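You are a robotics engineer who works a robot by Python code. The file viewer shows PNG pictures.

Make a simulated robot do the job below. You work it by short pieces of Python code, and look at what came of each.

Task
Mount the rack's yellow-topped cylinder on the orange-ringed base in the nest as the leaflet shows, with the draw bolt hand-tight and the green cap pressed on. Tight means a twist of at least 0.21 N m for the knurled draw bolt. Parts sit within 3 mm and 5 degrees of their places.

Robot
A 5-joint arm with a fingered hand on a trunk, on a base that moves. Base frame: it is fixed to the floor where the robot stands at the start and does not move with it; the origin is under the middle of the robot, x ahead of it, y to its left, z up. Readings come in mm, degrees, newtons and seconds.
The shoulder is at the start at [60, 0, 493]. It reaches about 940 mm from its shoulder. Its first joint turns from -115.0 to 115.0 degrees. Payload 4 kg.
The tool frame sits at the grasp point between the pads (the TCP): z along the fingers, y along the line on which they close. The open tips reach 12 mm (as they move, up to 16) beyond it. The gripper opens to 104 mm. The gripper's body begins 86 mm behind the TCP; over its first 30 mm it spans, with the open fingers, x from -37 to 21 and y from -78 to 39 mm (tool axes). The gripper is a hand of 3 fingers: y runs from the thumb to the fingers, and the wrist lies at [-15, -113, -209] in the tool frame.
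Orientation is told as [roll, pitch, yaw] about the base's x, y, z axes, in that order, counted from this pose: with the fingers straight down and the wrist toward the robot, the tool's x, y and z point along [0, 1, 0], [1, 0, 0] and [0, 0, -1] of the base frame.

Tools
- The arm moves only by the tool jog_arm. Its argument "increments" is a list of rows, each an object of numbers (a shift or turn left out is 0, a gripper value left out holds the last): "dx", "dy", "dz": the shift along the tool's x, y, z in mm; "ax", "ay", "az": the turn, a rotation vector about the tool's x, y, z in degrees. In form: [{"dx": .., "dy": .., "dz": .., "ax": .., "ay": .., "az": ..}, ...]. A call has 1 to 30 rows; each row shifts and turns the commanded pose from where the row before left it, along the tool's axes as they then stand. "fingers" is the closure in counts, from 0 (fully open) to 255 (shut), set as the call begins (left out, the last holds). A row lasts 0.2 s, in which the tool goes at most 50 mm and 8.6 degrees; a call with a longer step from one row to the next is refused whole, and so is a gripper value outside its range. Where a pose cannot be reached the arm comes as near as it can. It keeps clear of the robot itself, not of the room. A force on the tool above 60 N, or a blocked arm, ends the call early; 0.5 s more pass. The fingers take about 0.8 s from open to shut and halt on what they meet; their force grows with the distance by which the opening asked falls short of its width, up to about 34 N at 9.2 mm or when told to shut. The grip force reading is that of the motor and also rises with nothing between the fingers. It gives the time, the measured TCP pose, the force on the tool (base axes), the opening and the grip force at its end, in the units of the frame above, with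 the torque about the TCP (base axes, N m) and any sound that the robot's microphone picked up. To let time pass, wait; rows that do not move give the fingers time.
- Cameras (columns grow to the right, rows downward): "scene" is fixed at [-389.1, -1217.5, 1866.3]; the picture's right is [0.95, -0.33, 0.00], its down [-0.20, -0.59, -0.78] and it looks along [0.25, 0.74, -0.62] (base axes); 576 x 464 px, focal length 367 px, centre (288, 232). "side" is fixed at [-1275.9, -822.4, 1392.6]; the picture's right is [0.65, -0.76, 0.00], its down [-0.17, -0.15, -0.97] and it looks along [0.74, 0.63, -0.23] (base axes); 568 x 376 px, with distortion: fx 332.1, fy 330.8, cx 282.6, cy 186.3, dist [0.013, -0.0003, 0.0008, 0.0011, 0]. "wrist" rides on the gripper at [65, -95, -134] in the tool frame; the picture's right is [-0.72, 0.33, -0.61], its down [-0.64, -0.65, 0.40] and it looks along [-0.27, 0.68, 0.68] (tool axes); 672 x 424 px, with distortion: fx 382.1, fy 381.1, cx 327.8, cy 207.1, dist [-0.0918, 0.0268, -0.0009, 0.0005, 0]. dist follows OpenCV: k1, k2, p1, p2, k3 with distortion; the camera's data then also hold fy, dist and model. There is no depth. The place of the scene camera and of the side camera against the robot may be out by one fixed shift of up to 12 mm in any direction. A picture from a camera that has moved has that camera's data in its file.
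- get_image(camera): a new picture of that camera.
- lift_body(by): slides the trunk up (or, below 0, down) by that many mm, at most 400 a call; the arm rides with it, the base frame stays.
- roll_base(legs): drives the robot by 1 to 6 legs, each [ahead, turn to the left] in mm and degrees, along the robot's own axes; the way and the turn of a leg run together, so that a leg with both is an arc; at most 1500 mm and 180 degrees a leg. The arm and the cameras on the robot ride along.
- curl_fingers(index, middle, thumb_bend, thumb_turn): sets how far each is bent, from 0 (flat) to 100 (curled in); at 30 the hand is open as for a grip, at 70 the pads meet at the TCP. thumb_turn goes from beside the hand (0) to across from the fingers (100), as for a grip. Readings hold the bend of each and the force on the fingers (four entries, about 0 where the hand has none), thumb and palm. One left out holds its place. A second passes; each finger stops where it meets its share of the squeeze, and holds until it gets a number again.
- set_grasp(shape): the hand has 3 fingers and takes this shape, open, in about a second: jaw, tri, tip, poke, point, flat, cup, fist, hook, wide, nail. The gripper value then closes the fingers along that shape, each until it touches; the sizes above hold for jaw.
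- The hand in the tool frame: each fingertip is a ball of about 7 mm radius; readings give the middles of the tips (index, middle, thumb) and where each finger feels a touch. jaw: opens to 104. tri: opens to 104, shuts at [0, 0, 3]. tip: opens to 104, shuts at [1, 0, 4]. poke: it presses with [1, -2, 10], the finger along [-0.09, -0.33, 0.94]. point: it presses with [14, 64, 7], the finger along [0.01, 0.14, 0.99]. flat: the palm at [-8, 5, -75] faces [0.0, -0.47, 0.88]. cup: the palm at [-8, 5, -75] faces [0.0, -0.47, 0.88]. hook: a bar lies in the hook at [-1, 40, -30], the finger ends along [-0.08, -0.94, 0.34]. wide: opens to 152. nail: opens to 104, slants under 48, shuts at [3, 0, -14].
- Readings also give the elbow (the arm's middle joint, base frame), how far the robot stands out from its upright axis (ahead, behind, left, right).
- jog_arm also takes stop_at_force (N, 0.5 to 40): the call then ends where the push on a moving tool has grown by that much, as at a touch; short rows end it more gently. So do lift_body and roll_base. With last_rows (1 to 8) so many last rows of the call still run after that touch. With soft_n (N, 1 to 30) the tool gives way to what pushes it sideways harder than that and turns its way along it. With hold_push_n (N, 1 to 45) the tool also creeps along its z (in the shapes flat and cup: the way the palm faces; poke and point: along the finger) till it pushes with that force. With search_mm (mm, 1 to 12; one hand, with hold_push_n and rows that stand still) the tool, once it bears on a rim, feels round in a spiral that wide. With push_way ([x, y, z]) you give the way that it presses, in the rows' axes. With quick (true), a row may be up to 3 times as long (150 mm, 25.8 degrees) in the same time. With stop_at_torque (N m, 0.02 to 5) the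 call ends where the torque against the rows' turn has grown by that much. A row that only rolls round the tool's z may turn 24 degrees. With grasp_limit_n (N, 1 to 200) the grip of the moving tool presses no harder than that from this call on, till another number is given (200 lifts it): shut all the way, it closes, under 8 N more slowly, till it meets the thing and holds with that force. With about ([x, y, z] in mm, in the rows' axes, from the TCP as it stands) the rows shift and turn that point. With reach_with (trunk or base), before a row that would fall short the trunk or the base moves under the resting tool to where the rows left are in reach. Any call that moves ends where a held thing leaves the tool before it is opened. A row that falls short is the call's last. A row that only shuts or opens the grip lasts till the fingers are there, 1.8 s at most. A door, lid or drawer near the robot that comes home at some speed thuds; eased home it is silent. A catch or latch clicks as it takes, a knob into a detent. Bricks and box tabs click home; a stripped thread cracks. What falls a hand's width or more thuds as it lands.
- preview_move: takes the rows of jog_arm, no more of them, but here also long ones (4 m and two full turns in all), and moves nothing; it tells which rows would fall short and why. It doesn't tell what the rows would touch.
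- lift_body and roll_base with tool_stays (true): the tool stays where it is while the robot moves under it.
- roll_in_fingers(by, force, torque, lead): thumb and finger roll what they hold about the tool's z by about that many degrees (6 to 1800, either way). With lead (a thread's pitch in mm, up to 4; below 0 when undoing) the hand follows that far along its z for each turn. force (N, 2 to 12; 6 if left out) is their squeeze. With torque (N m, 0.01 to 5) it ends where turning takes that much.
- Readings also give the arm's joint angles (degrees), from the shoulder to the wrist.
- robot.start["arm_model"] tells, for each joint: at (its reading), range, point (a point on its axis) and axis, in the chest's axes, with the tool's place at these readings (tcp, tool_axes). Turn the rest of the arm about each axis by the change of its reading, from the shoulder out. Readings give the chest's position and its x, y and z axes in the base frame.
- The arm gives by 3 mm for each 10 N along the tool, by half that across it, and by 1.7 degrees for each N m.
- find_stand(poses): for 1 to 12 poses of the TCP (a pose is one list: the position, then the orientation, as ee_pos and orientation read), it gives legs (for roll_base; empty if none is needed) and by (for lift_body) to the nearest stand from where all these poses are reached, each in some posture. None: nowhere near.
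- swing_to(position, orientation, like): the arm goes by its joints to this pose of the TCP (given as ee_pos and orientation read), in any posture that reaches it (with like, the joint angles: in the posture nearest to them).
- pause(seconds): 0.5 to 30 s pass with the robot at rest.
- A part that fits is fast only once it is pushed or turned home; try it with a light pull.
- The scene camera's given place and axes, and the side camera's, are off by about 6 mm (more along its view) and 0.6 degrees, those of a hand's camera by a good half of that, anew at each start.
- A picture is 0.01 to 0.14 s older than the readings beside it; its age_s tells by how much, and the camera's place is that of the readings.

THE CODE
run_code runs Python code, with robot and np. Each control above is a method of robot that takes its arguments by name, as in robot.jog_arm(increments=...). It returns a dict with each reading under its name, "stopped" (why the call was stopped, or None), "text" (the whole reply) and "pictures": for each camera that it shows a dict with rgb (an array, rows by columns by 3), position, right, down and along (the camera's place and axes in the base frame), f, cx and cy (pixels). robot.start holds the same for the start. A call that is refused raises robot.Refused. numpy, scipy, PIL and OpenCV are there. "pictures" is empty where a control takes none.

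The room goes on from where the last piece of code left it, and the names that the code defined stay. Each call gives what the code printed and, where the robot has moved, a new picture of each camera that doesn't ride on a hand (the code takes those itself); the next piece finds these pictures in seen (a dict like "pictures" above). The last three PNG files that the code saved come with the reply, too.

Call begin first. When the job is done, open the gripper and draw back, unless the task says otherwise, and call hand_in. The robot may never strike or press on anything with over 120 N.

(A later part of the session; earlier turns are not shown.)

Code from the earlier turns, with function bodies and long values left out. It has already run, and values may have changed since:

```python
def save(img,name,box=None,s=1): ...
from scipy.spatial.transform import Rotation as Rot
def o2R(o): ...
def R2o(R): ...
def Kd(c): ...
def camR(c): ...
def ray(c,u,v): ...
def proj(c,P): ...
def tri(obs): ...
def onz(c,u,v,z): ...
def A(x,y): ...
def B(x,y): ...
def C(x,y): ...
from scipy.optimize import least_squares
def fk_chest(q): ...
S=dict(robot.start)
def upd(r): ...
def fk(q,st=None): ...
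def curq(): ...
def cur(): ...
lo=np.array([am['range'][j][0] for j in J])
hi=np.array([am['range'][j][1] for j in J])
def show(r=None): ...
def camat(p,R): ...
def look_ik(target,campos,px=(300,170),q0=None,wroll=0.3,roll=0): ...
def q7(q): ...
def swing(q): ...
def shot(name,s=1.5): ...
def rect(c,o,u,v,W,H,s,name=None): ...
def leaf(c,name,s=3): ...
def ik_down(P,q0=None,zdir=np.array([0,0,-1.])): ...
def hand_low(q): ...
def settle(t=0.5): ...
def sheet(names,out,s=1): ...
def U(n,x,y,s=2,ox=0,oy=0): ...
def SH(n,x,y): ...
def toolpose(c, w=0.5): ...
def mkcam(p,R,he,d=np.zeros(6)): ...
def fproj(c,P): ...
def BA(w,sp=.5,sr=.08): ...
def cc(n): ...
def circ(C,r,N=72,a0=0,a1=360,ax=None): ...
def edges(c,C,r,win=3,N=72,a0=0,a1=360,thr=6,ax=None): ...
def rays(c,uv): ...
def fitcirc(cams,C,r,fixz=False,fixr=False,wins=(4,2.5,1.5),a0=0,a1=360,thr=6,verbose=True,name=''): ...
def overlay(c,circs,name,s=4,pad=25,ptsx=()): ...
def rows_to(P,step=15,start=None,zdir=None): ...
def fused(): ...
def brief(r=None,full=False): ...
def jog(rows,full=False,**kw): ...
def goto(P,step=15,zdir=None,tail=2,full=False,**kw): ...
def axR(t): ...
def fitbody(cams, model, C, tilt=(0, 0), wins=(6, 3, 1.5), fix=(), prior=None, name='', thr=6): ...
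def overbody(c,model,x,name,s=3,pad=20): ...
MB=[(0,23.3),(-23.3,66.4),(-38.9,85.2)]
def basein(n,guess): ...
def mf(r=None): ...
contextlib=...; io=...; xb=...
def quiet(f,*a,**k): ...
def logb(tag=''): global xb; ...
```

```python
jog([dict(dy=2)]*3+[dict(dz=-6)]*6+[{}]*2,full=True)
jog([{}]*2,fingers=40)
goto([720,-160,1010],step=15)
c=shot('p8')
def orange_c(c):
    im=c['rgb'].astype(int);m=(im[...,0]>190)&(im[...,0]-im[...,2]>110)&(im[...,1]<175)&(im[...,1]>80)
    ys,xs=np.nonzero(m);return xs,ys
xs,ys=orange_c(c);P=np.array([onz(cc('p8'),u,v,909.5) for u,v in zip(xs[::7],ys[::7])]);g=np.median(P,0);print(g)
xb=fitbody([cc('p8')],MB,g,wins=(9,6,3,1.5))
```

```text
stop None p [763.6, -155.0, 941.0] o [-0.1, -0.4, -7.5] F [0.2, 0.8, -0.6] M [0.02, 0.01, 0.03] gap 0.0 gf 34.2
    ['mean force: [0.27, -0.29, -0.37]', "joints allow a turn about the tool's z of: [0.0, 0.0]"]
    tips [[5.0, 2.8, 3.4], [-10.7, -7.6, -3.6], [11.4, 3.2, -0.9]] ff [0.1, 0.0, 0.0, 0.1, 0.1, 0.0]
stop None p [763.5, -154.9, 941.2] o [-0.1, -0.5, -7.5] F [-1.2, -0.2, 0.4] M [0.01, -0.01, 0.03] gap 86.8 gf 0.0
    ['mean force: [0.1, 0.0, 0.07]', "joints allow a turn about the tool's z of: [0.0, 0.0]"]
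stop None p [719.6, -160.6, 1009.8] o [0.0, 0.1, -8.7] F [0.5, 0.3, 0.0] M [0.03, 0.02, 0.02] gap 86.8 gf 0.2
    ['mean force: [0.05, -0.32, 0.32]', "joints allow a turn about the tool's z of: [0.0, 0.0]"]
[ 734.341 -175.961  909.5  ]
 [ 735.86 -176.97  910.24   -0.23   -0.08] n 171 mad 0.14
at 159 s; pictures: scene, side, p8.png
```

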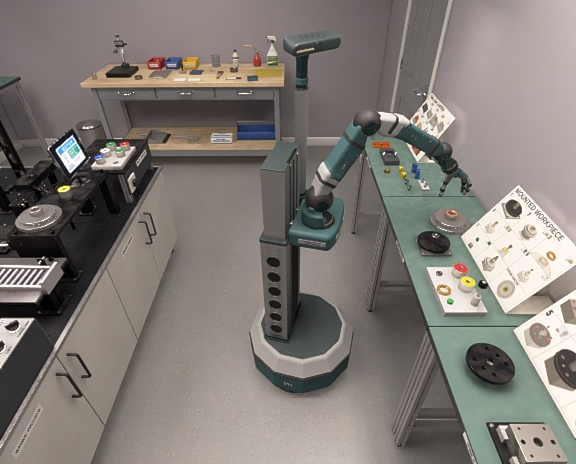

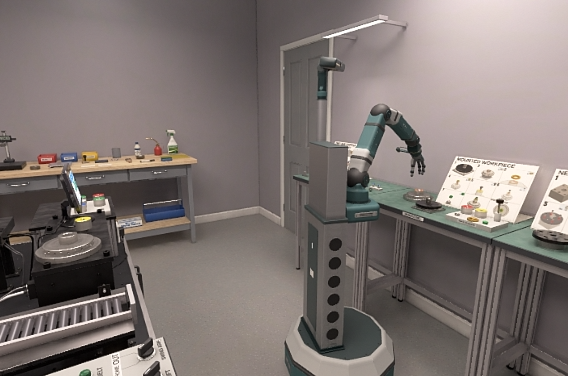

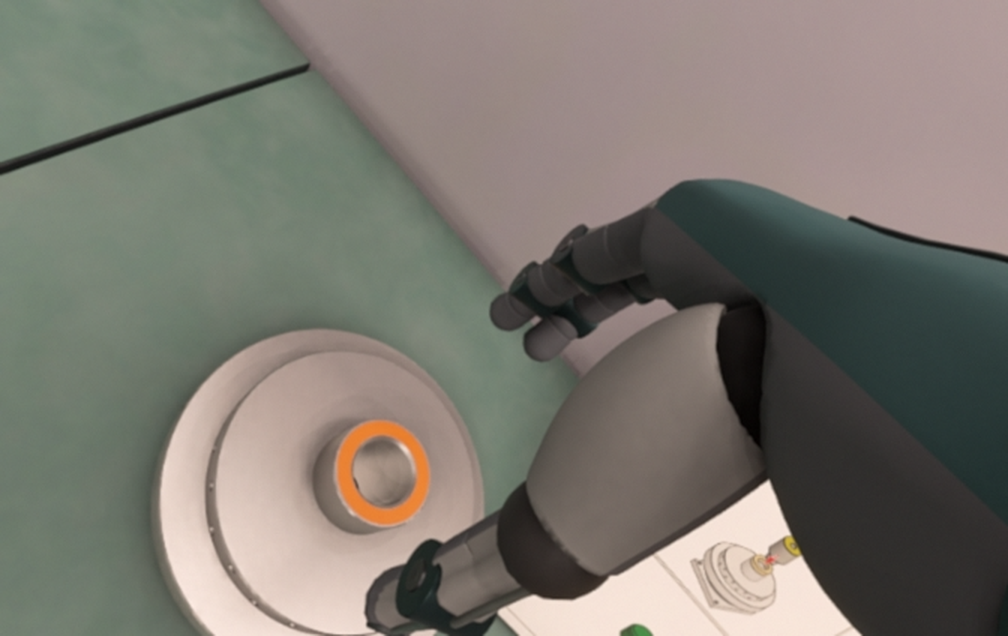

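```python
def ik_pitch(P,pitch,off=np.zeros(3),q0=None):
    # tool point `off` at P, tool z leaning forward by pitch, no roll
    def f(q):
        p,R=fk(q);return np.r_[p+R@off-P,R[2,0]*1000,(R[2,1]-np.sin(np.radians(pitch)))*1000]
    s=least_squares(f,np.clip(q0 if q0 is not None else curq(),lo+1,hi-1),bounds=(lo,hi));assert s.cost<.05,(s.cost,s.x)
    return fk(s.x)
def gotop(P,pitch,off=np.zeros(3),**kw):
    p,R=ik_pitch(np.array(P,float),pitch,np.array(off,float));return goto(p,zdir=R[:,2],**kw)
upd(robot.set_grasp(shape='tri'))
jog([{}]*8,fingers=196,full=True)
tips=np.array(S['fingertips']);mid=tips[:2].mean(0);print(mid)
gotop([xb[0],xb[1],935],16,mid,step=12,tail=3,full=True)
c=shot('p9',2);xb=fitbody([cc('p9')],MB,xb[:3],wins=(5,3,1.5))
p,R=toolpose(c);print(p+np.array(S['fingertips'])@R.T)
```

```text
stop None p [719.6, -160.6, 1010.3] o [0.0, 0.1, -8.7] F [-0.8, 0.5, 1.0] M [0.02, 0.01, 0.02] gap 22.6 gf 0.1
    ['mean force: [-0.17, 0.01, -0.05]', "joints allow a turn about the tool's z of: [0.0, 0.0]"]
    tips [[9.2, 19.3, 4.3], [-9.7, 19.4, 4.7], [0.3, -20.0, 3.3]] ff [0.0, 0.0, 0.0, 0.0, 0.1, 0.0]
[-0.25 19.35  4.5 ]
stop None p [717.0, -174.3, 931.9] o [-0.1, -15.8, -10.0] F [0.2, 0.4, -0.4] M [0.03, 0.01, 0.01] gap 22.6 gf 0.1
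    ['mean force: [-0.11, -0.15, -0.46]', "joints allow a turn about the tool's z of: [0.0, 0.0]"]
    tips [[9.2, 19.3, 4.3], [-9.7, 19.4, 4.7], [0.3, -20.0, 3.3]] ff [0.0, 0.0, 0.0, 0.1, 0.0, 0.1]
 [ 735.9  -178.    908.81   -0.12   -0.15] n 127 mad 0.13
[[ 738.    -168.222  932.443]
 [ 734.923 -186.871  932.098]
 [ 698.945 -170.385  922.71 ]]
at 165 s; pictures: scene, side, p9.png
```

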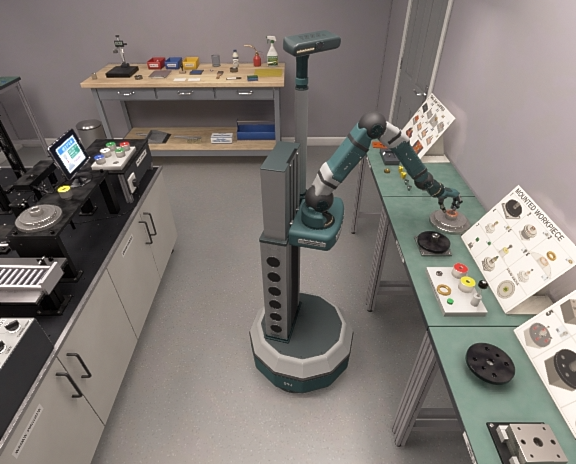

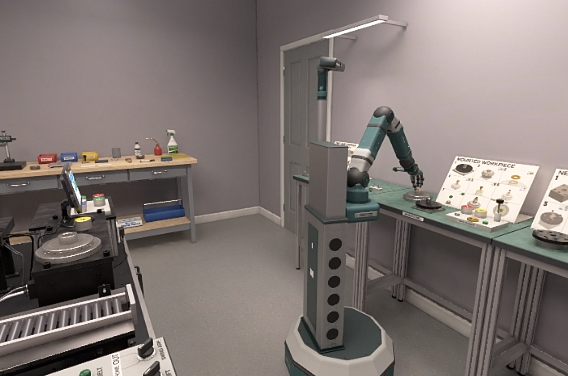

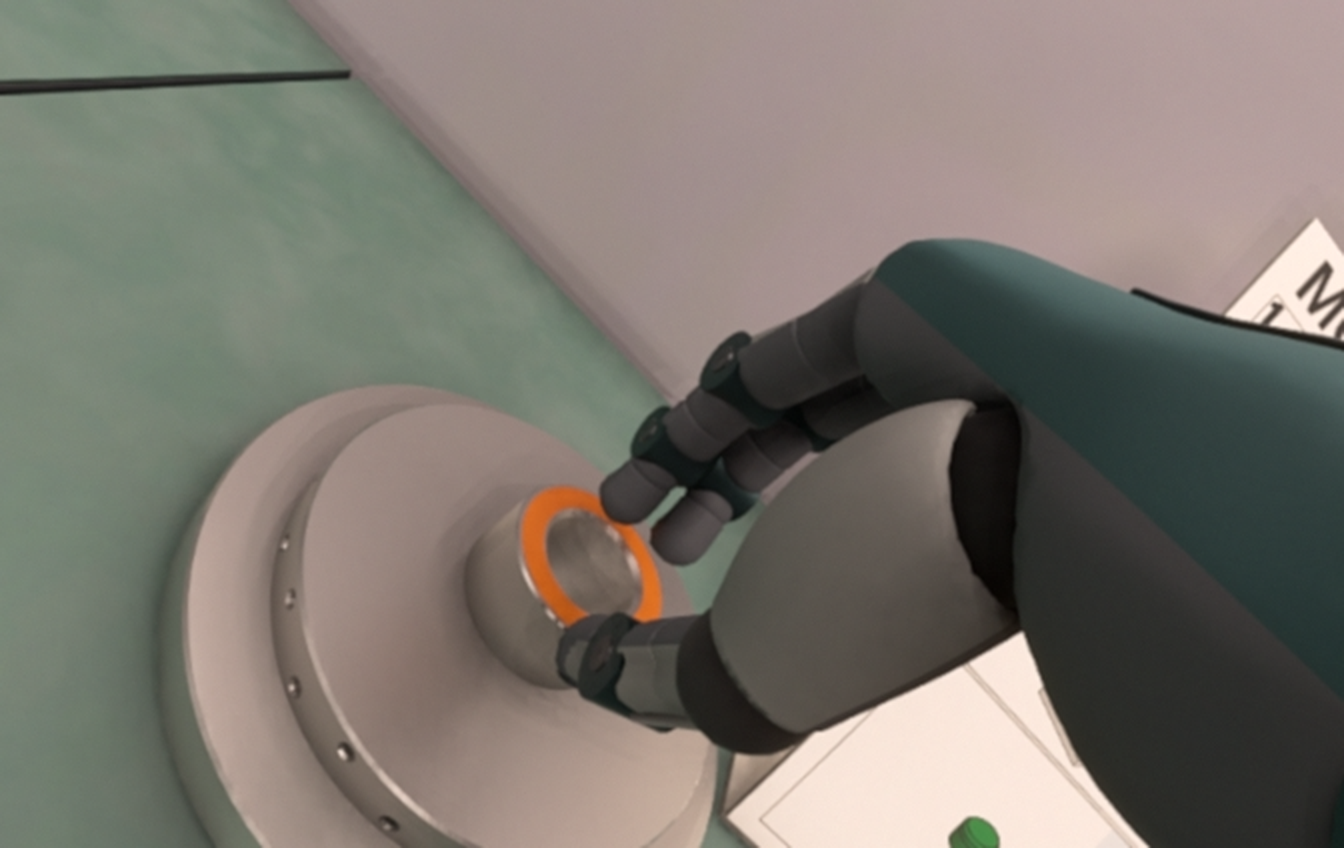

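```python
def pitch_now():
    p,R=cur();return np.degrees(np.arcsin(R[2,1]))
def rel_rows(dP,n=1,dpitch=0,off=np.zeros(3)):
    p,R=cur();pt=pitch_now();off=np.array(off,float);P0=p+R@off
    pp,Rp=ik_pitch(P0,pt,off);rows=[]
    for i in range(1,n+1):
        pi,Ri=ik_pitch(P0+np.array(dP,float)*i/n,pt+dpitch*i/n,off)
        d=Rp.T@(pi-pp);a=Rot.from_matrix(Rp.T@Ri).as_rotvec(degrees=True)
        rows.append(dict(zip(['dx','dy','dz','ax','ay','az'],[float(x) for x in np.r_[d,a]])));pp,Rp=pi,Ri
    return rows
def mv(dP,n=1,tail=3,dpitch=0,off=np.zeros(3),**kw):
    return upd(robot.jog_arm(increments=rel_rows(dP,n,dpitch,off)+[{}]*tail,**kw))
def logt(tag=''):
    global xb
    c=shot('p6',2);xb=quiet(fitbody,[cc('p6')],MB,xb[:3],xb[3:],wins=(7,4,1.5))
    p,R=toolpose(c);T=p+np.array(S['fingertips'])@R.T
    yaw=np.radians(S['orientation'][2]);Y=Rot.from_euler('z',yaw).as_matrix()
    print(tag,S['stopped'],'F',mf(),'M',S['moment'],'base',xb.round(1),'ff',S['finger forces'][:2],S['finger forces'][4],'tips(fwd,left,up)',((T-xb[:3])@axR(xb[3:])@Y).round(1).tolist())
mv([-.5,0,-14],4);logt()
for i in range(7):
    mv([0,0,-2.5],2);logt(i)
    if mf()[2]>14: break
```

```text
None F [ 0.05 -0.12 -0.18] M [0.01, 0.03, 0.04] base [ 735.5 -178.   908.5   -0.2   -0.4] ff [0.0, 0.1] 0.0 tips(fwd,left,up) [[-0.9, 10.1, 10.9], [-0.7, -8.8, 10.5], [-39.1, 1.2, 1.4]]
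0 None F [ 0.2   0.23 -0.1 ] M [-0.02, -0.02, 0.02] base [ 736.4 -178.1  908.6   -0.1   -0. ] ff [0.1, 0.1] 0.1 tips(fwd,left,up) [[-0.3, 10.0, 9.3], [-0.1, -8.9, 9.0], [-38.4, 1.1, -0.4]]
1 None F [ 0.17  0.1  -0.1 ] M [0.0, -0.02, 0.02] base [ 736.3 -177.6  908.9   -0.2   -0.1] ff [0.0, 0.1] 0.0 tips(fwd,left,up) [[-0.4, 8.8, 5.8], [-0.2, -10.1, 5.4], [-38.5, -0.1, -3.9]]
2 None F [-0.01 -0.28  0.36] M [-0.02, 0.0, -0.04] base [ 735.9 -177.9  908.9   -0.    -0.1] ff [0.5, 0.1] 0.0 tips(fwd,left,up) [[-0.9, 9.8, 3.5], [-0.7, -9.1, 3.2], [-39.0, 0.9, -6.2]]
3 None F [ 0.18 -0.83  0.45] M [0.0, 0.01, -0.03] base [ 735.7 -176.9  908.8   -0.1   -0.1] ff [1.0, 0.1] 0.0 tips(fwd,left,up) [[-0.3, 9.5, 1.4], [-0.0, -9.4, 1.0], [-38.3, 0.6, -8.3]]
4 None F [ 0.08 -0.96  0.58] M [-0.01, 0.01, -0.06] base [ 735.6 -177.6  908.3   -0.4   -0.5] ff [2.1, 0.5] 0.0 tips(fwd,left,up) [[0.2, 8.9, -1.3], [0.4, -10.0, -1.7], [-38.0, 0.0, -10.7]]
5 None F [-0.07 -0.74  0.38] M [-0.02, 0.02, -0.01] base [ 734.7 -178.3  909.1   -0.7   -0.8] ff [1.3, 0.1] 0.1 tips(fwd,left,up) [[-1.2, 7.6, -3.8], [0.2, -9.8, -4.1], [-38.3, 0.3, -12.7]]
6 None F [ 0.35 -1.25  1.48] M [0.03, 0.0, 0.0] base [ 735.8 -178.2  908.4   -0.1   -0.1] ff [2.0, 0.7] 0.6 tips(fwd,left,up) [[-1.4, 9.0, -4.7], [-0.4, -8.5, -5.1], [-38.4, -0.0, -14.9]]
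at 174 s; pictures: scene, side, p6.png
```

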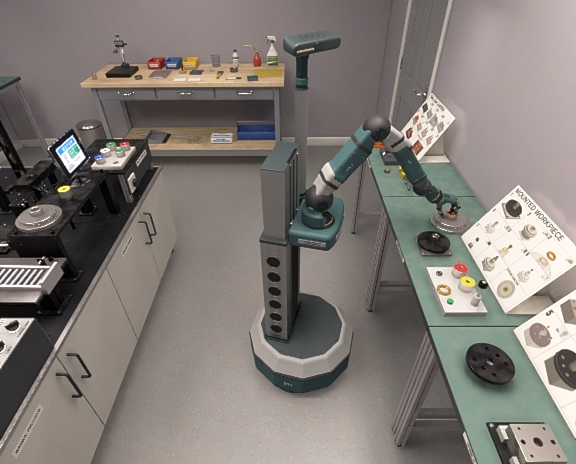

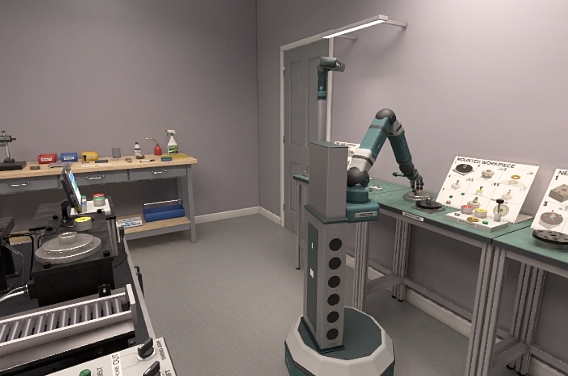

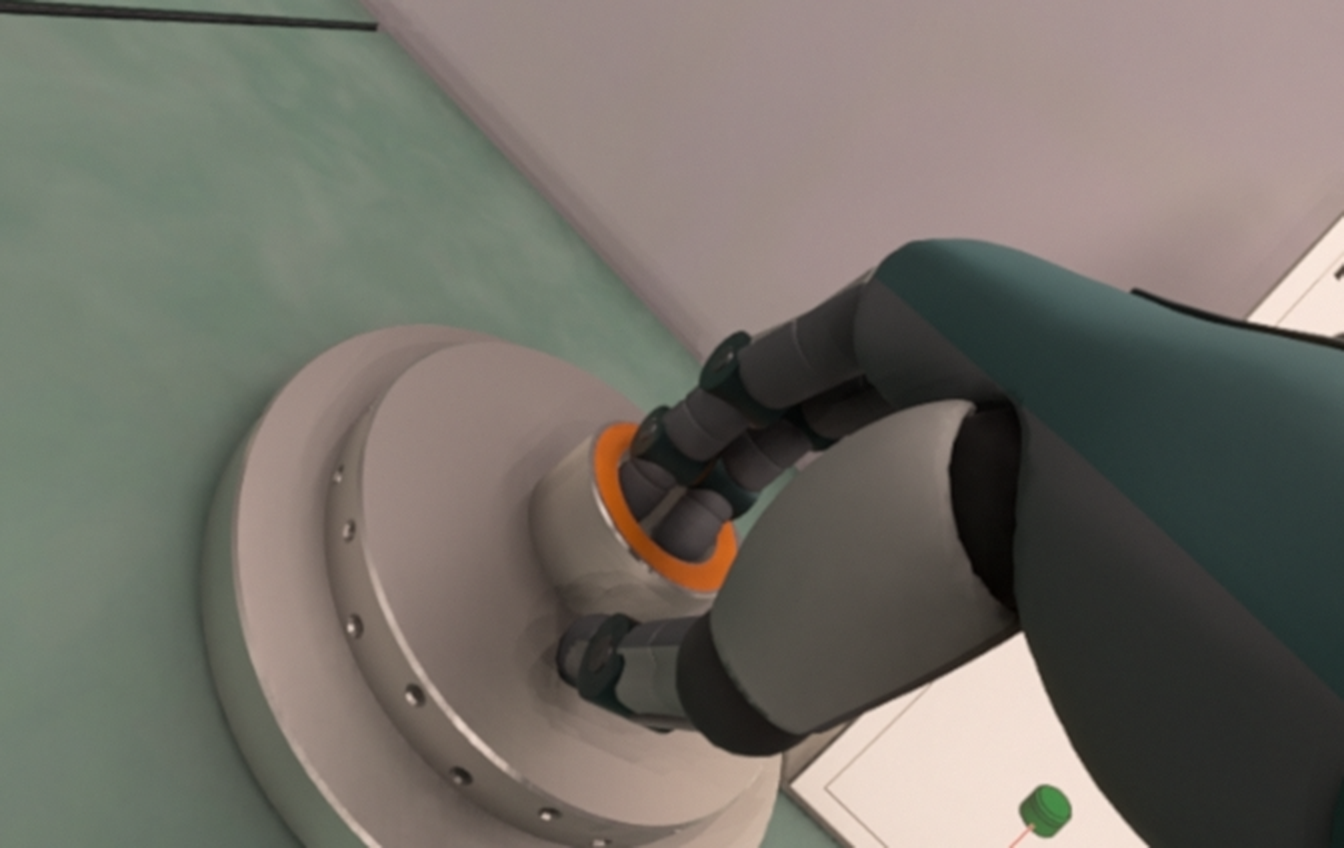

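```python
mv([0,0,-1],1,tail=4,fingers=218);logt('218')
mv([0,0,-1.5],1,tail=5,fingers=255);logt('255');brief(S,True)
```

```text
218 None F [ 1.99 -0.79  1.17] M [0.03, -0.03, -0.02] base [ 735.4 -178.   909.2    0.     0. ] ff [3.2, 2.5] 0.5 tips(fwd,left,up) [[-6.0, 7.4, -8.2], [-3.3, -8.5, -7.0], [-30.2, -0.5, -12.8]]
255 None F [-0.83 -0.2   1.23] M [0.01, 0.05, 0.0] base [ 735.3 -177.7  909.3    0.1    0.1] ff [13.8, 12.6] 19.0 tips(fwd,left,up) [[-8.9, 7.3, -9.4], [-5.3, -7.6, -7.9], [-28.4, 0.0, -12.9]]
stop None p [715.3, -173.9, 900.6] o [-0.1, -16.0, -10.0] F [-0.3, -0.4, 1.2] M [0.01, 0.05, 0.0] gap 12.6 gf 23.7
    ['mean force: [-0.83, -0.2, 1.23]', 'touch: [[9.4, 10.0, 3.3], [-10.9, 9.9, 1.8], [-0.2, -4.4, 1.6]]', "joints allow a turn about the tool's z of: [0.0, 0.0]"]
    tips [[6.9, 10.2, 3.5], [-8.0, 14.0, 3.1], [-0.4, -9.5, 1.4]] ff [13.8, 12.6, 0.0, 0.1, 19.0, 0.0]
at 177 s; pictures: scene, side, p6.png
```

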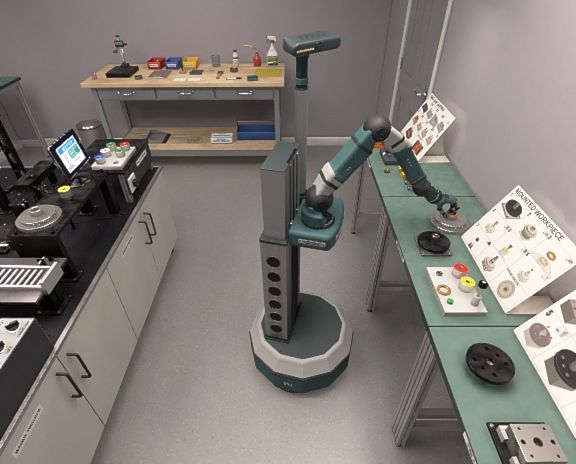

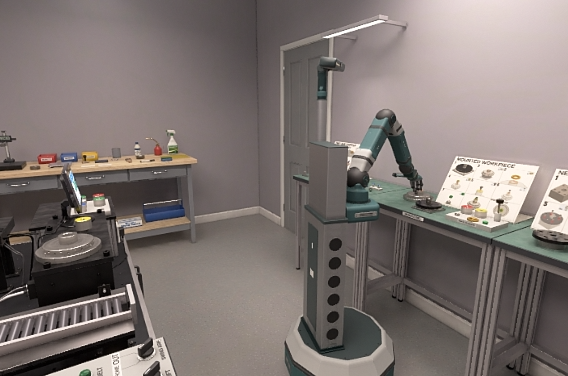

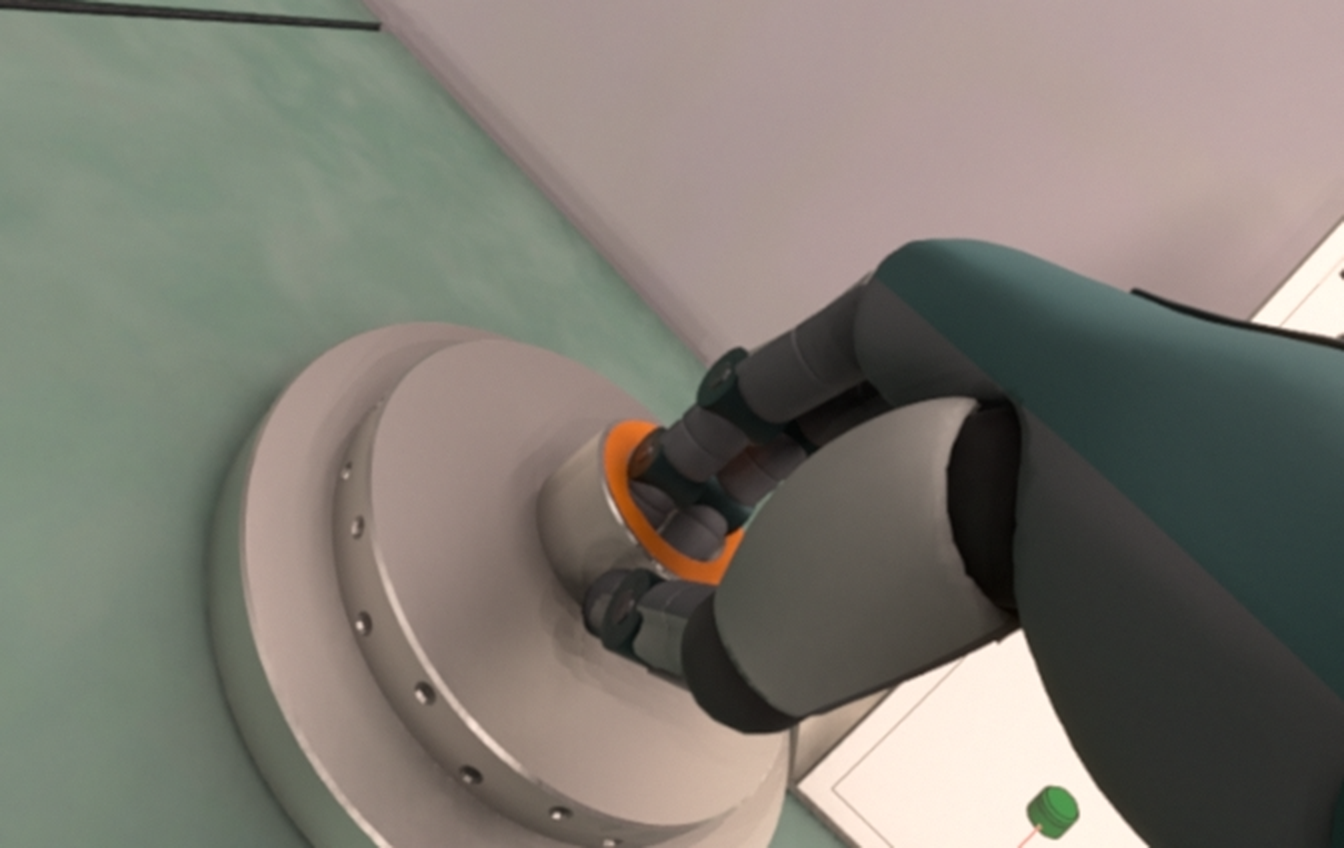

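```python
settle(2.0);logt('wait');print(S['bend'],S['grasp_force'])
r=upd(robot.curl_fingers(index=100,middle=100,thumb_bend=100));logt('curl');brief(S,True);print(S['bend'],S['shape'])
settle(2.0);logt('wait');print(S['bend'],S['grasp_force'])
```

```text
wait None F [-0.37  0.04  1.36] M [-0.03, 0.08, 0.0] base [ 735.3 -177.7  909.4   -0.1   -0. ] ff [14.0, 12.8] 18.9 tips(fwd,left,up) [[-8.9, 7.4, -9.5], [-5.4, -7.5, -8.0], [-26.8, 0.5, -12.4]]
[67.0, 66.0, 66.0, 100.0] 24.0
curl None F [3.68 1.65 2.06] M [0.04, 0.1, 0.16] base [ 735.1 -178.7  909.4   -0.3   -0.4] ff [24.4, 30.7] 22.3 tips(fwd,left,up) [[-7.1, 8.6, -8.0], [-5.0, -8.9, -7.3], [-27.6, 1.8, -13.8]]
stop None p [718.0, -173.0, 901.7] o [-0.1, -16.2, -9.7] F [5.8, 1.0, 2.1] M [0.04, 0.1, 0.16] gap 7.0 gf 38.2
    ['mean force: [3.68, 1.65, 2.06]', 'touch: [[6.8, 8.8, 1.8], [-15.6, 10.4, 3.4], [-1.1, -7.3, 4.2]]']
    tips [[5.7, 10.1, 2.8], [-11.8, 12.3, 2.6], [-1.2, -11.2, 2.8]] ff [24.4, 30.7, 0.1, 0.1, 22.3, 0.0]
[70.0, 67.0, 68.0, 100.0] fingers
wait None F [5.35 1.25 2.21] M [0.0, 0.06, 0.19] base [ 735.3 -178.8  909.2    0.1   -0. ] ff [24.5, 30.8] 22.4 tips(fwd,left,up) [[-7.3, 8.7, -8.1], [-5.2, -8.8, -7.2], [-27.7, 1.8, -14.0]]
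[70.0, 67.0, 68.0, 100.0] 39.3
at 182 s; pictures: scene, side, p6.png
```

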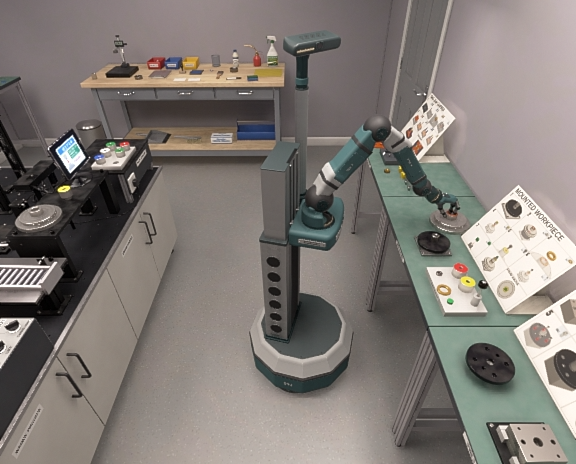

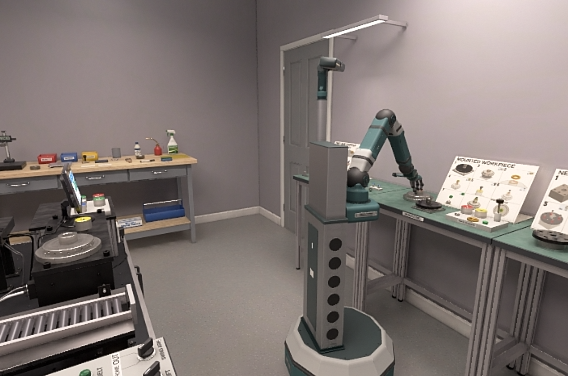

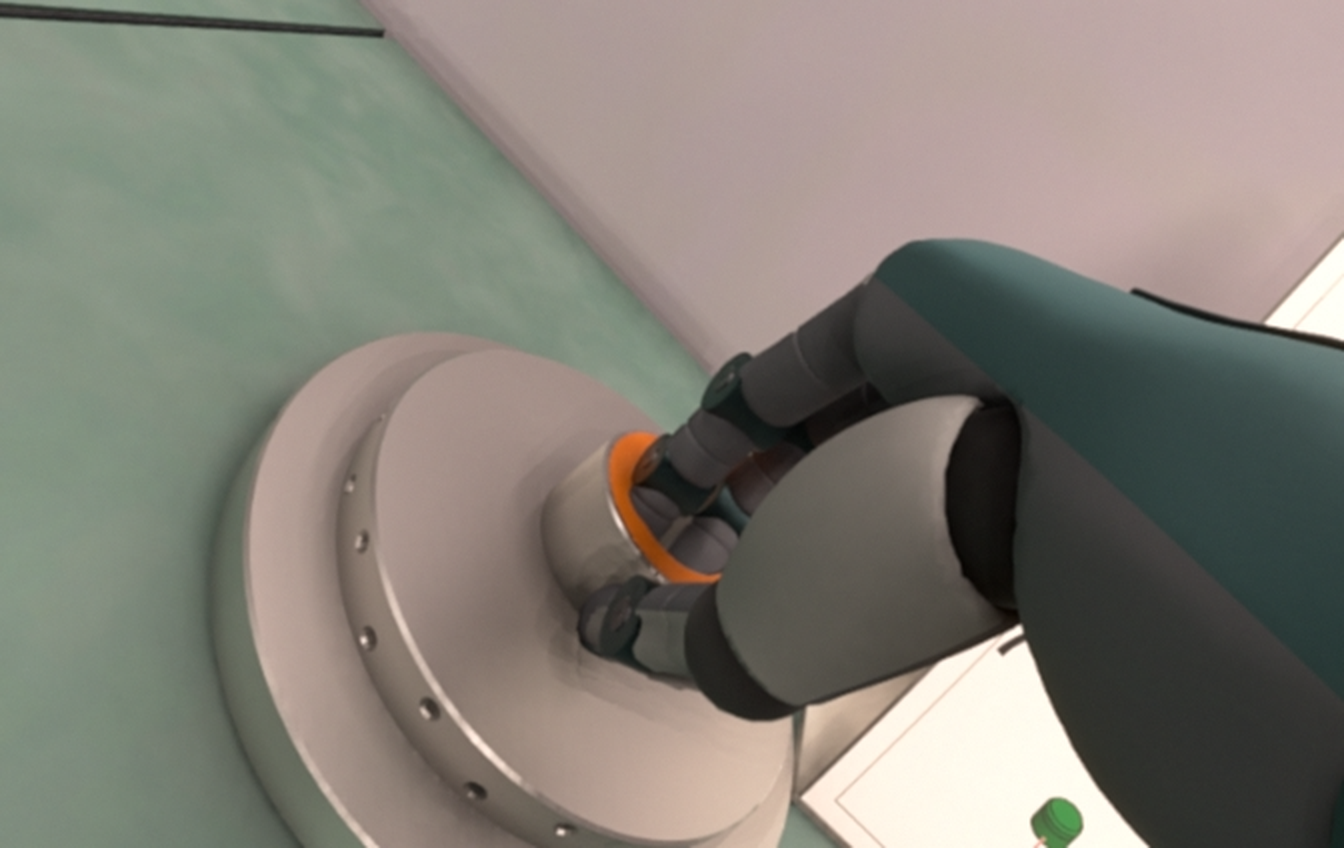

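```python
r=upd(robot.curl_fingers(thumb_bend=100));settle(.5);logt('curl thumb');print(S['bend'],S['grasp_force'])
r=upd(robot.curl_fingers(index=100,middle=100,thumb_bend=100));settle(.5);logt('curl all');print(S['bend'],S['grasp_force'])
for i in range(6):
    mv([0,0,2],2);logt(i)
```

```text
curl thumb None F [4.97 0.6  1.82] M [0.02, 0.09, 0.18] base [ 735.3 -178.8  909.2    0.1   -0.1] ff [24.5, 31.0] 22.9 tips(fwd,left,up) [[-7.3, 8.7, -8.1], [-5.2, -8.8, -7.2], [-27.7, 1.8, -14.0]]
[70.0, 67.0, 68.0, 100.0] 39.6
curl all None F [4.   2.29 2.35] M [0.05, 0.18, 0.09] base [ 735.2 -178.4  910.     0.1   -0. ] ff [16.8, 22.0] 22.8 tips(fwd,left,up) [[-8.3, 7.7, -7.8], [-6.8, -8.2, -7.8], [-27.9, 1.5, -14.4]]
[70.0, 68.0, 68.0, 100.0] 31.1
0 None F [5.26 3.42 0.03] M [0.04, 0.17, 0.14] base [ 735.4 -178.7  910.2    0.1   -0. ] ff [16.5, 21.5] 22.1 tips(fwd,left,up) [[-8.3, 7.6, -7.6], [-6.8, -8.3, -7.6], [-27.9, 1.4, -14.1]]
1 None F [ 5.34  1.33 -3.54] M [0.1, 0.16, 0.11] base [ 734.2 -177.8  910.    -0.8   -0.9] ff [16.5, 19.4] 21.5 tips(fwd,left,up) [[-7.4, 7.4, -7.9], [-5.9, -8.5, -8.0], [-27.2, 1.4, -14.0]]
2 None F [ 5.49  0.44 -6.87] M [0.08, 0.22, 0.12] base [ 735.1 -178.   909.9   -0.7   -0.9] ff [16.4, 18.4] 20.7 tips(fwd,left,up) [[-7.3, 7.4, -7.7], [-5.8, -8.5, -7.9], [-27.1, 1.4, -13.8]]
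3 None F [ 4.66  0.38 -8.6 ] M [0.09, 0.22, 0.1] base [ 734.6 -178.   910.    -0.8   -0.9] ff [15.8, 17.8] 20.7 tips(fwd,left,up) [[-7.0, 7.4, -7.6], [-5.6, -8.5, -7.8], [-26.8, 1.4, -13.7]]
4 None F [  3.66  -0.44 -10.03] M [0.06, 0.18, 0.07] base [ 733.1 -177.1  909.4   -0.8   -1. ] ff [15.9, 17.4] 20.7 tips(fwd,left,up) [[-7.4, 7.3, -7.0], [-5.3, -8.4, -7.5], [-26.5, 2.8, -13.5]]
5 None F [  0.05  -0.08 -15.01] M [0.07, 0.17, 0.08] base [ 731.3 -178.2  908.9   -0.3   -0.4] ff [13.7, 14.2] 19.9 tips(fwd,left,up) [[-7.2, 7.2, -2.9], [-5.3, -7.6, -2.6], [-26.3, 2.6, -11.8]]
at 192 s; pictures: scene, side, p6.png
```

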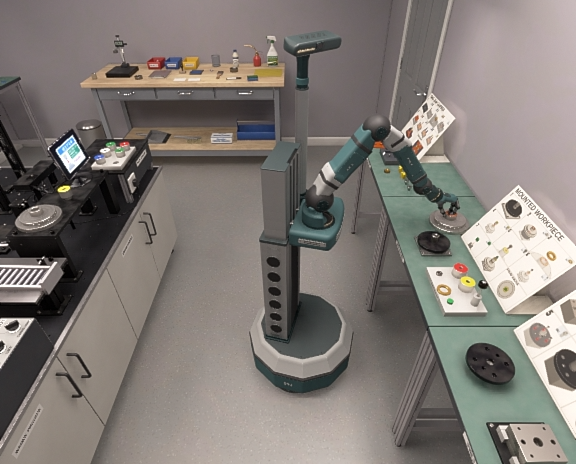

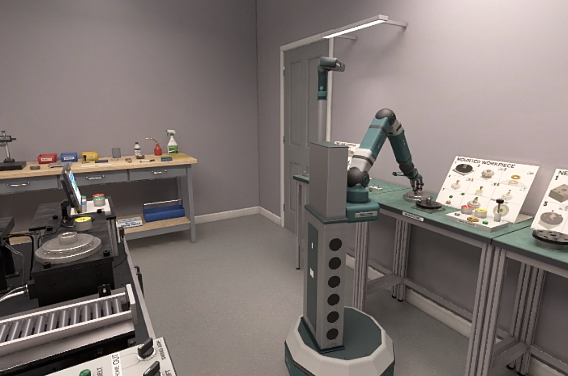

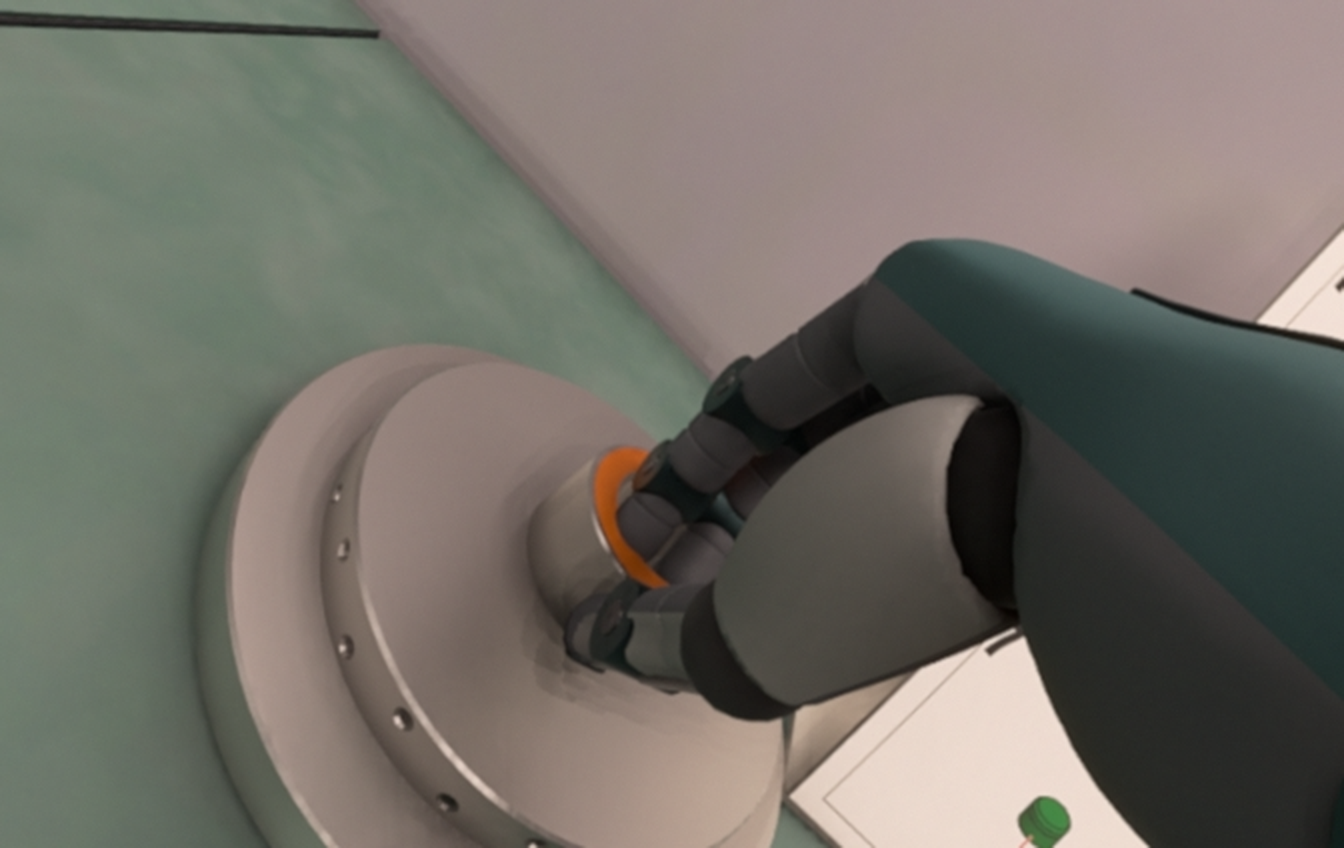

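```python
mv([0,0,-6],3);logt('relief')
r=upd(robot.curl_fingers(index=64,middle=63,thumb_bend=63));settle(.5);logt('loose');print(S['bend'])
mv([0,0,-4],3);logt('down');print(S['bend'])
```

```text
relief None F [ 2.1  -0.88 -5.6 ] M [0.11, 0.18, 0.08] base [ 730.7 -178.7  909.6   -0.3   -0.4] ff [14.6, 16.8] 21.7 tips(fwd,left,up) [[-6.9, 7.4, -3.5], [-5.1, -7.4, -3.1], [-26.2, 3.6, -13.1]]
loose None F [-1.14  2.54  0.05] M [0.0, 0.02, 0.01] base [ 730.7 -178.1  908.8   -0.4   -0.7] ff [0.7, 3.0] 0.1 tips(fwd,left,up) [[-0.8, 8.1, -2.8], [4.3, -8.8, 1.6], [-34.2, 0.7, -10.5]]
[63.0, 61.0, 63.0, 100.0]
down None F [-0.71  2.61  2.57] M [-0.12, -0.03, 0.1] base [ 731.2 -178.9  909.3   -0.2   -0.4] ff [4.9, 10.1] 0.1 tips(fwd,left,up) [[0.4, 9.1, -5.4], [-3.0, -9.7, -6.2], [-31.2, 1.6, -12.6]]
[65.0, 67.0, 62.0, 100.0]
at 196 s; pictures: scene, side, p6.png
```

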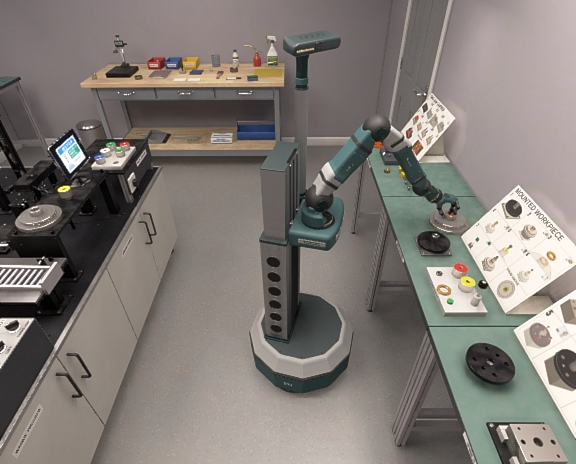

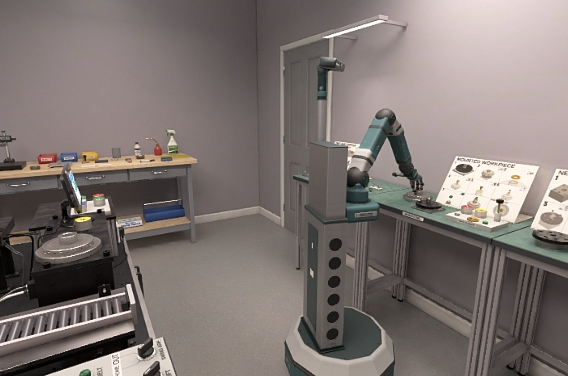

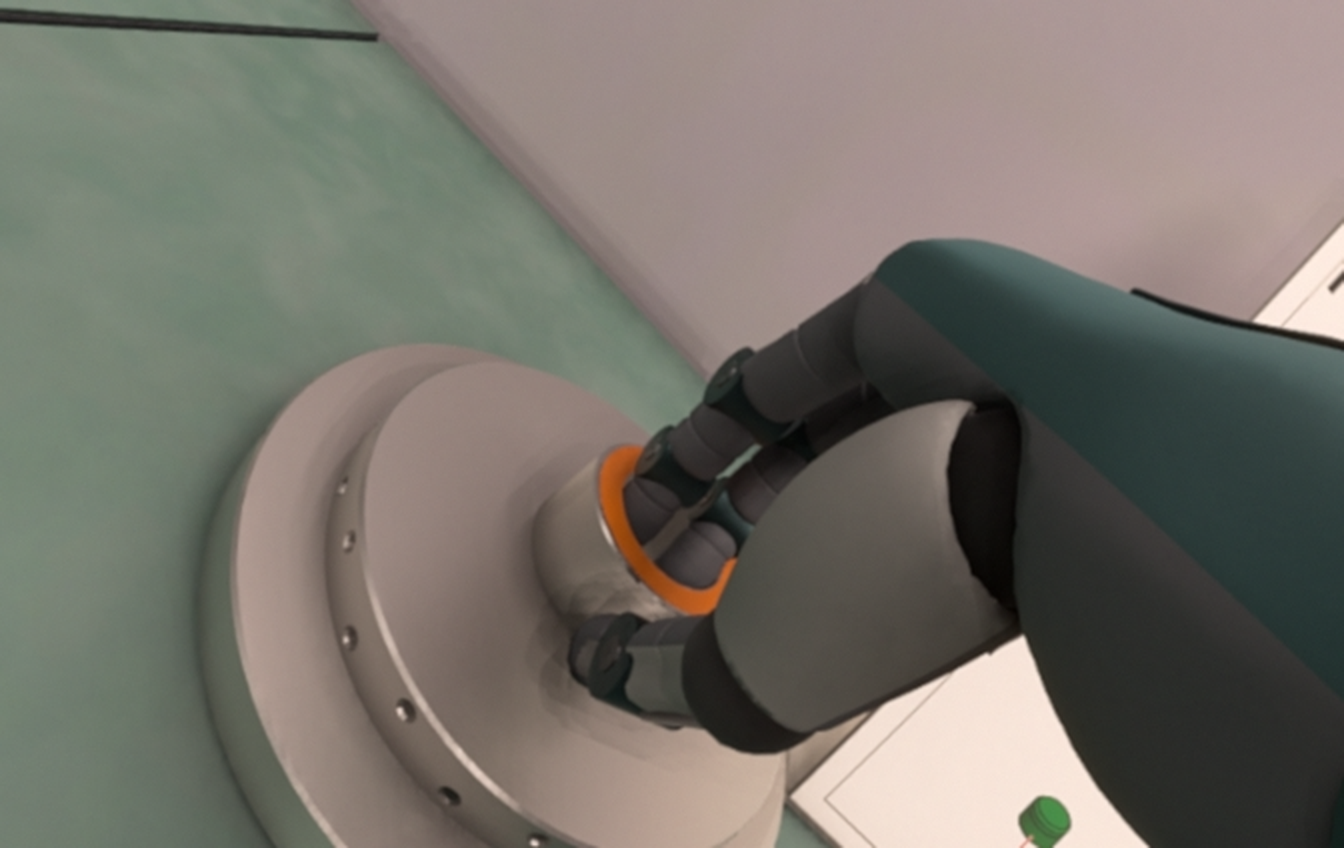

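```python
def cu(**k):
    upd(robot.curl_fingers(**k));settle(.5);logt(str(k));print('     ',S['bend'],S['grasp_force'])
mv([0,0,-3],3);logt('down')
cu(index=100,middle=100,thumb_bend=100)
cu(index=100)
cu(middle=100)
cu(thumb_bend=100)
```

```text
down None F [-1.43  2.96  6.42] M [-0.01, -0.01, 0.03] base [ 731.9 -178.6  909.2    0.     0.1] ff [2.7, 6.2] 5.8 tips(fwd,left,up) [[0.2, 8.5, -6.5], [4.7, -5.7, -5.1], [-31.6, 3.0, -15.4]]
{'index': 100, 'middle': 100, 'thumb_bend': 100} None F [-0.72 -4.83  5.17] M [0.21, 0.12, 0.13] base [ 731.2 -178.6  908.3    0.2   -0.2] ff [23.7, 21.3] 27.6 tips(fwd,left,up) [[-3.6, 8.1, -8.1], [-4.5, -9.6, -6.3], [-26.8, 4.1, -15.2]]
      [70.0, 70.0, 68.0, 100.0] 35.5
{'index': 100} None F [ 1.4  -4.5   5.61] M [0.3, 0.23, 0.02] base [ 731.  -178.7  908.5    0.    -0.2] ff [32.5, 28.8] 35.3 tips(fwd,left,up) [[-4.6, 9.3, -6.8], [-3.8, -9.8, -6.2], [-26.7, 4.0, -15.3]]
      [70.0, 70.0, 68.0, 100.0] 48.3
{'middle': 100} None F [ 1.69 -4.94  5.16] M [0.17, 0.28, -0.01] base [ 731.6 -178.7  909.    -0.    -0.2] ff [22.8, 18.4] 34.8 tips(fwd,left,up) [[-5.0, 8.5, -6.6], [-5.5, -8.8, -5.2], [-27.2, 3.2, -15.0]]
      [70.0, 70.0, 68.0, 100.0] 38.1
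{'thumb_bend': 100} None F [ 1.74 -4.61  5.6 ] M [0.14, 0.3, 0.05] base [ 731.4 -178.6  909.1    0.    -0.3] ff [23.7, 20.1] 32.6 tips(fwd,left,up) [[-5.1, 8.5, -6.8], [-5.6, -8.8, -5.4], [-25.8, 4.6, -14.4]]
      [70.0, 70.0, 68.0, 100.0] 38.3
at 204 s; pictures: scene, side, p6.png
```

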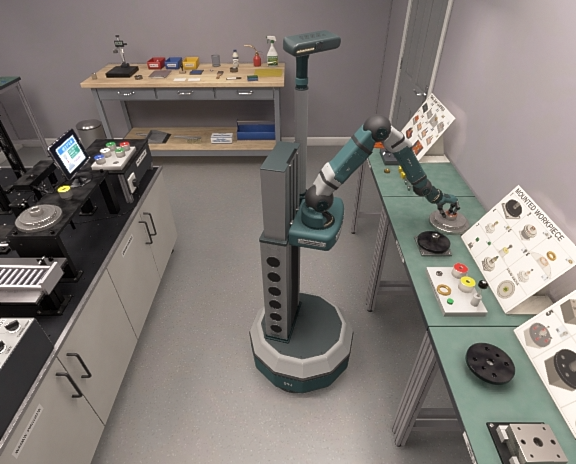

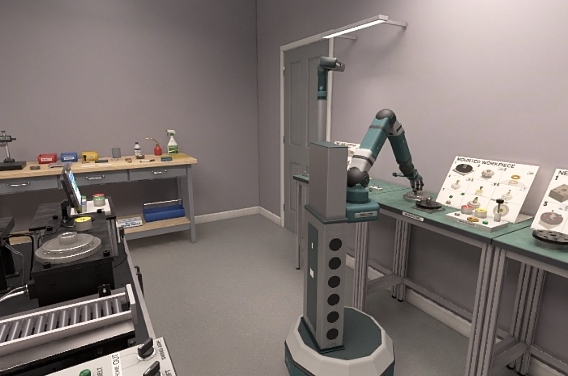

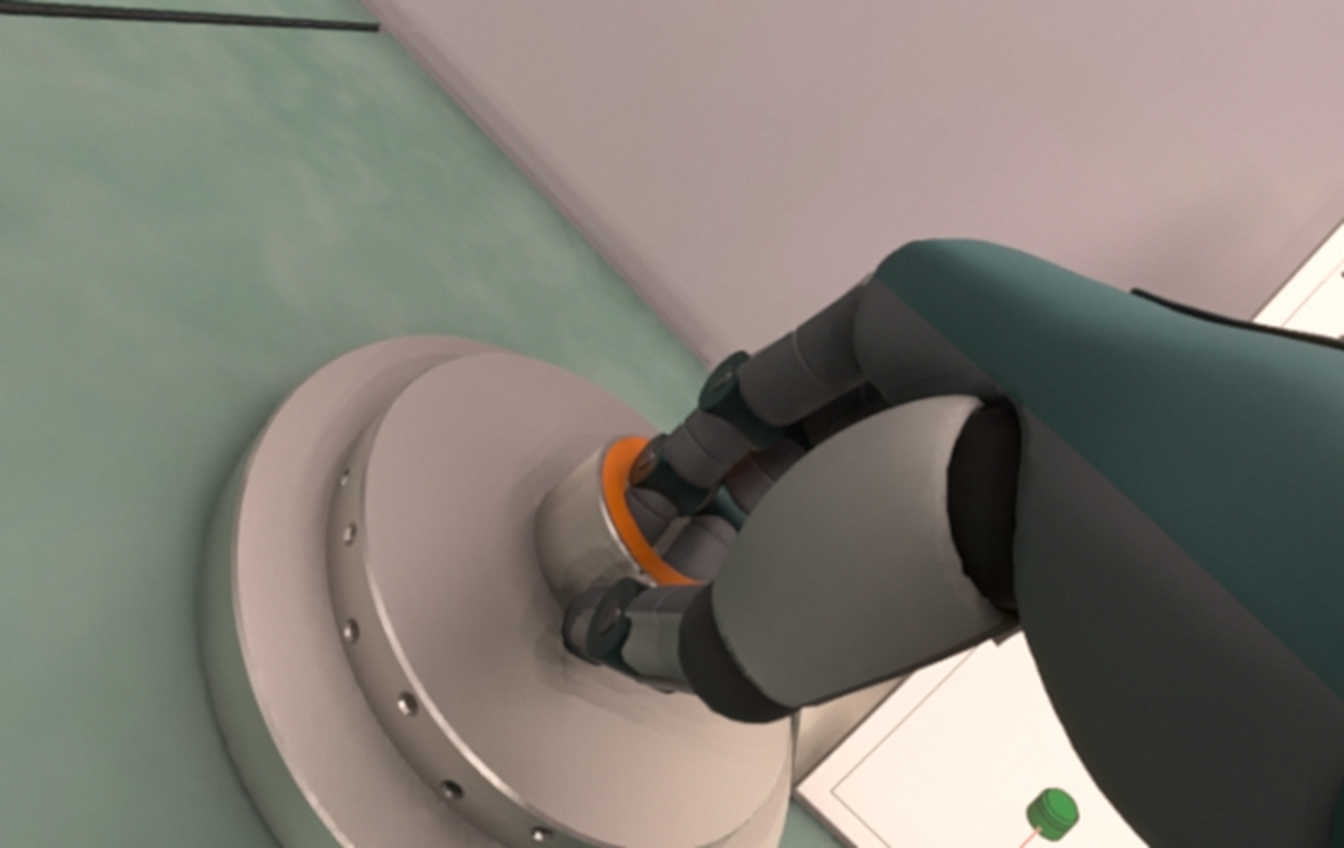

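```python
mv([0,1.5,2],2);logt('relief')
cu(index=100)
if sum(S['finger forces'])<88: cu(index=100)
```

```text
relief None F [ 1.17 -6.68  2.2 ] M [0.11, 0.25, 0.0] base [ 731.7 -178.7  908.9   -0.    -0.2] ff [24.7, 18.4] 30.5 tips(fwd,left,up) [[-5.4, 8.5, -6.6], [-5.9, -8.8, -5.2], [-26.1, 4.6, -14.2]]
{'index': 100} None F [ 1.48 -7.54  2.18] M [0.19, 0.26, -0.05] base [ 731.6 -178.7  909.     0.    -0.2] ff [34.2, 24.8] 31.1 tips(fwd,left,up) [[-5.1, 9.0, -6.8], [-5.6, -9.2, -5.3], [-27.7, 3.5, -15.3]]
      [70.0, 70.0, 68.0, 100.0] 44.7
at 207 s; pictures: scene, side, p6.png
```

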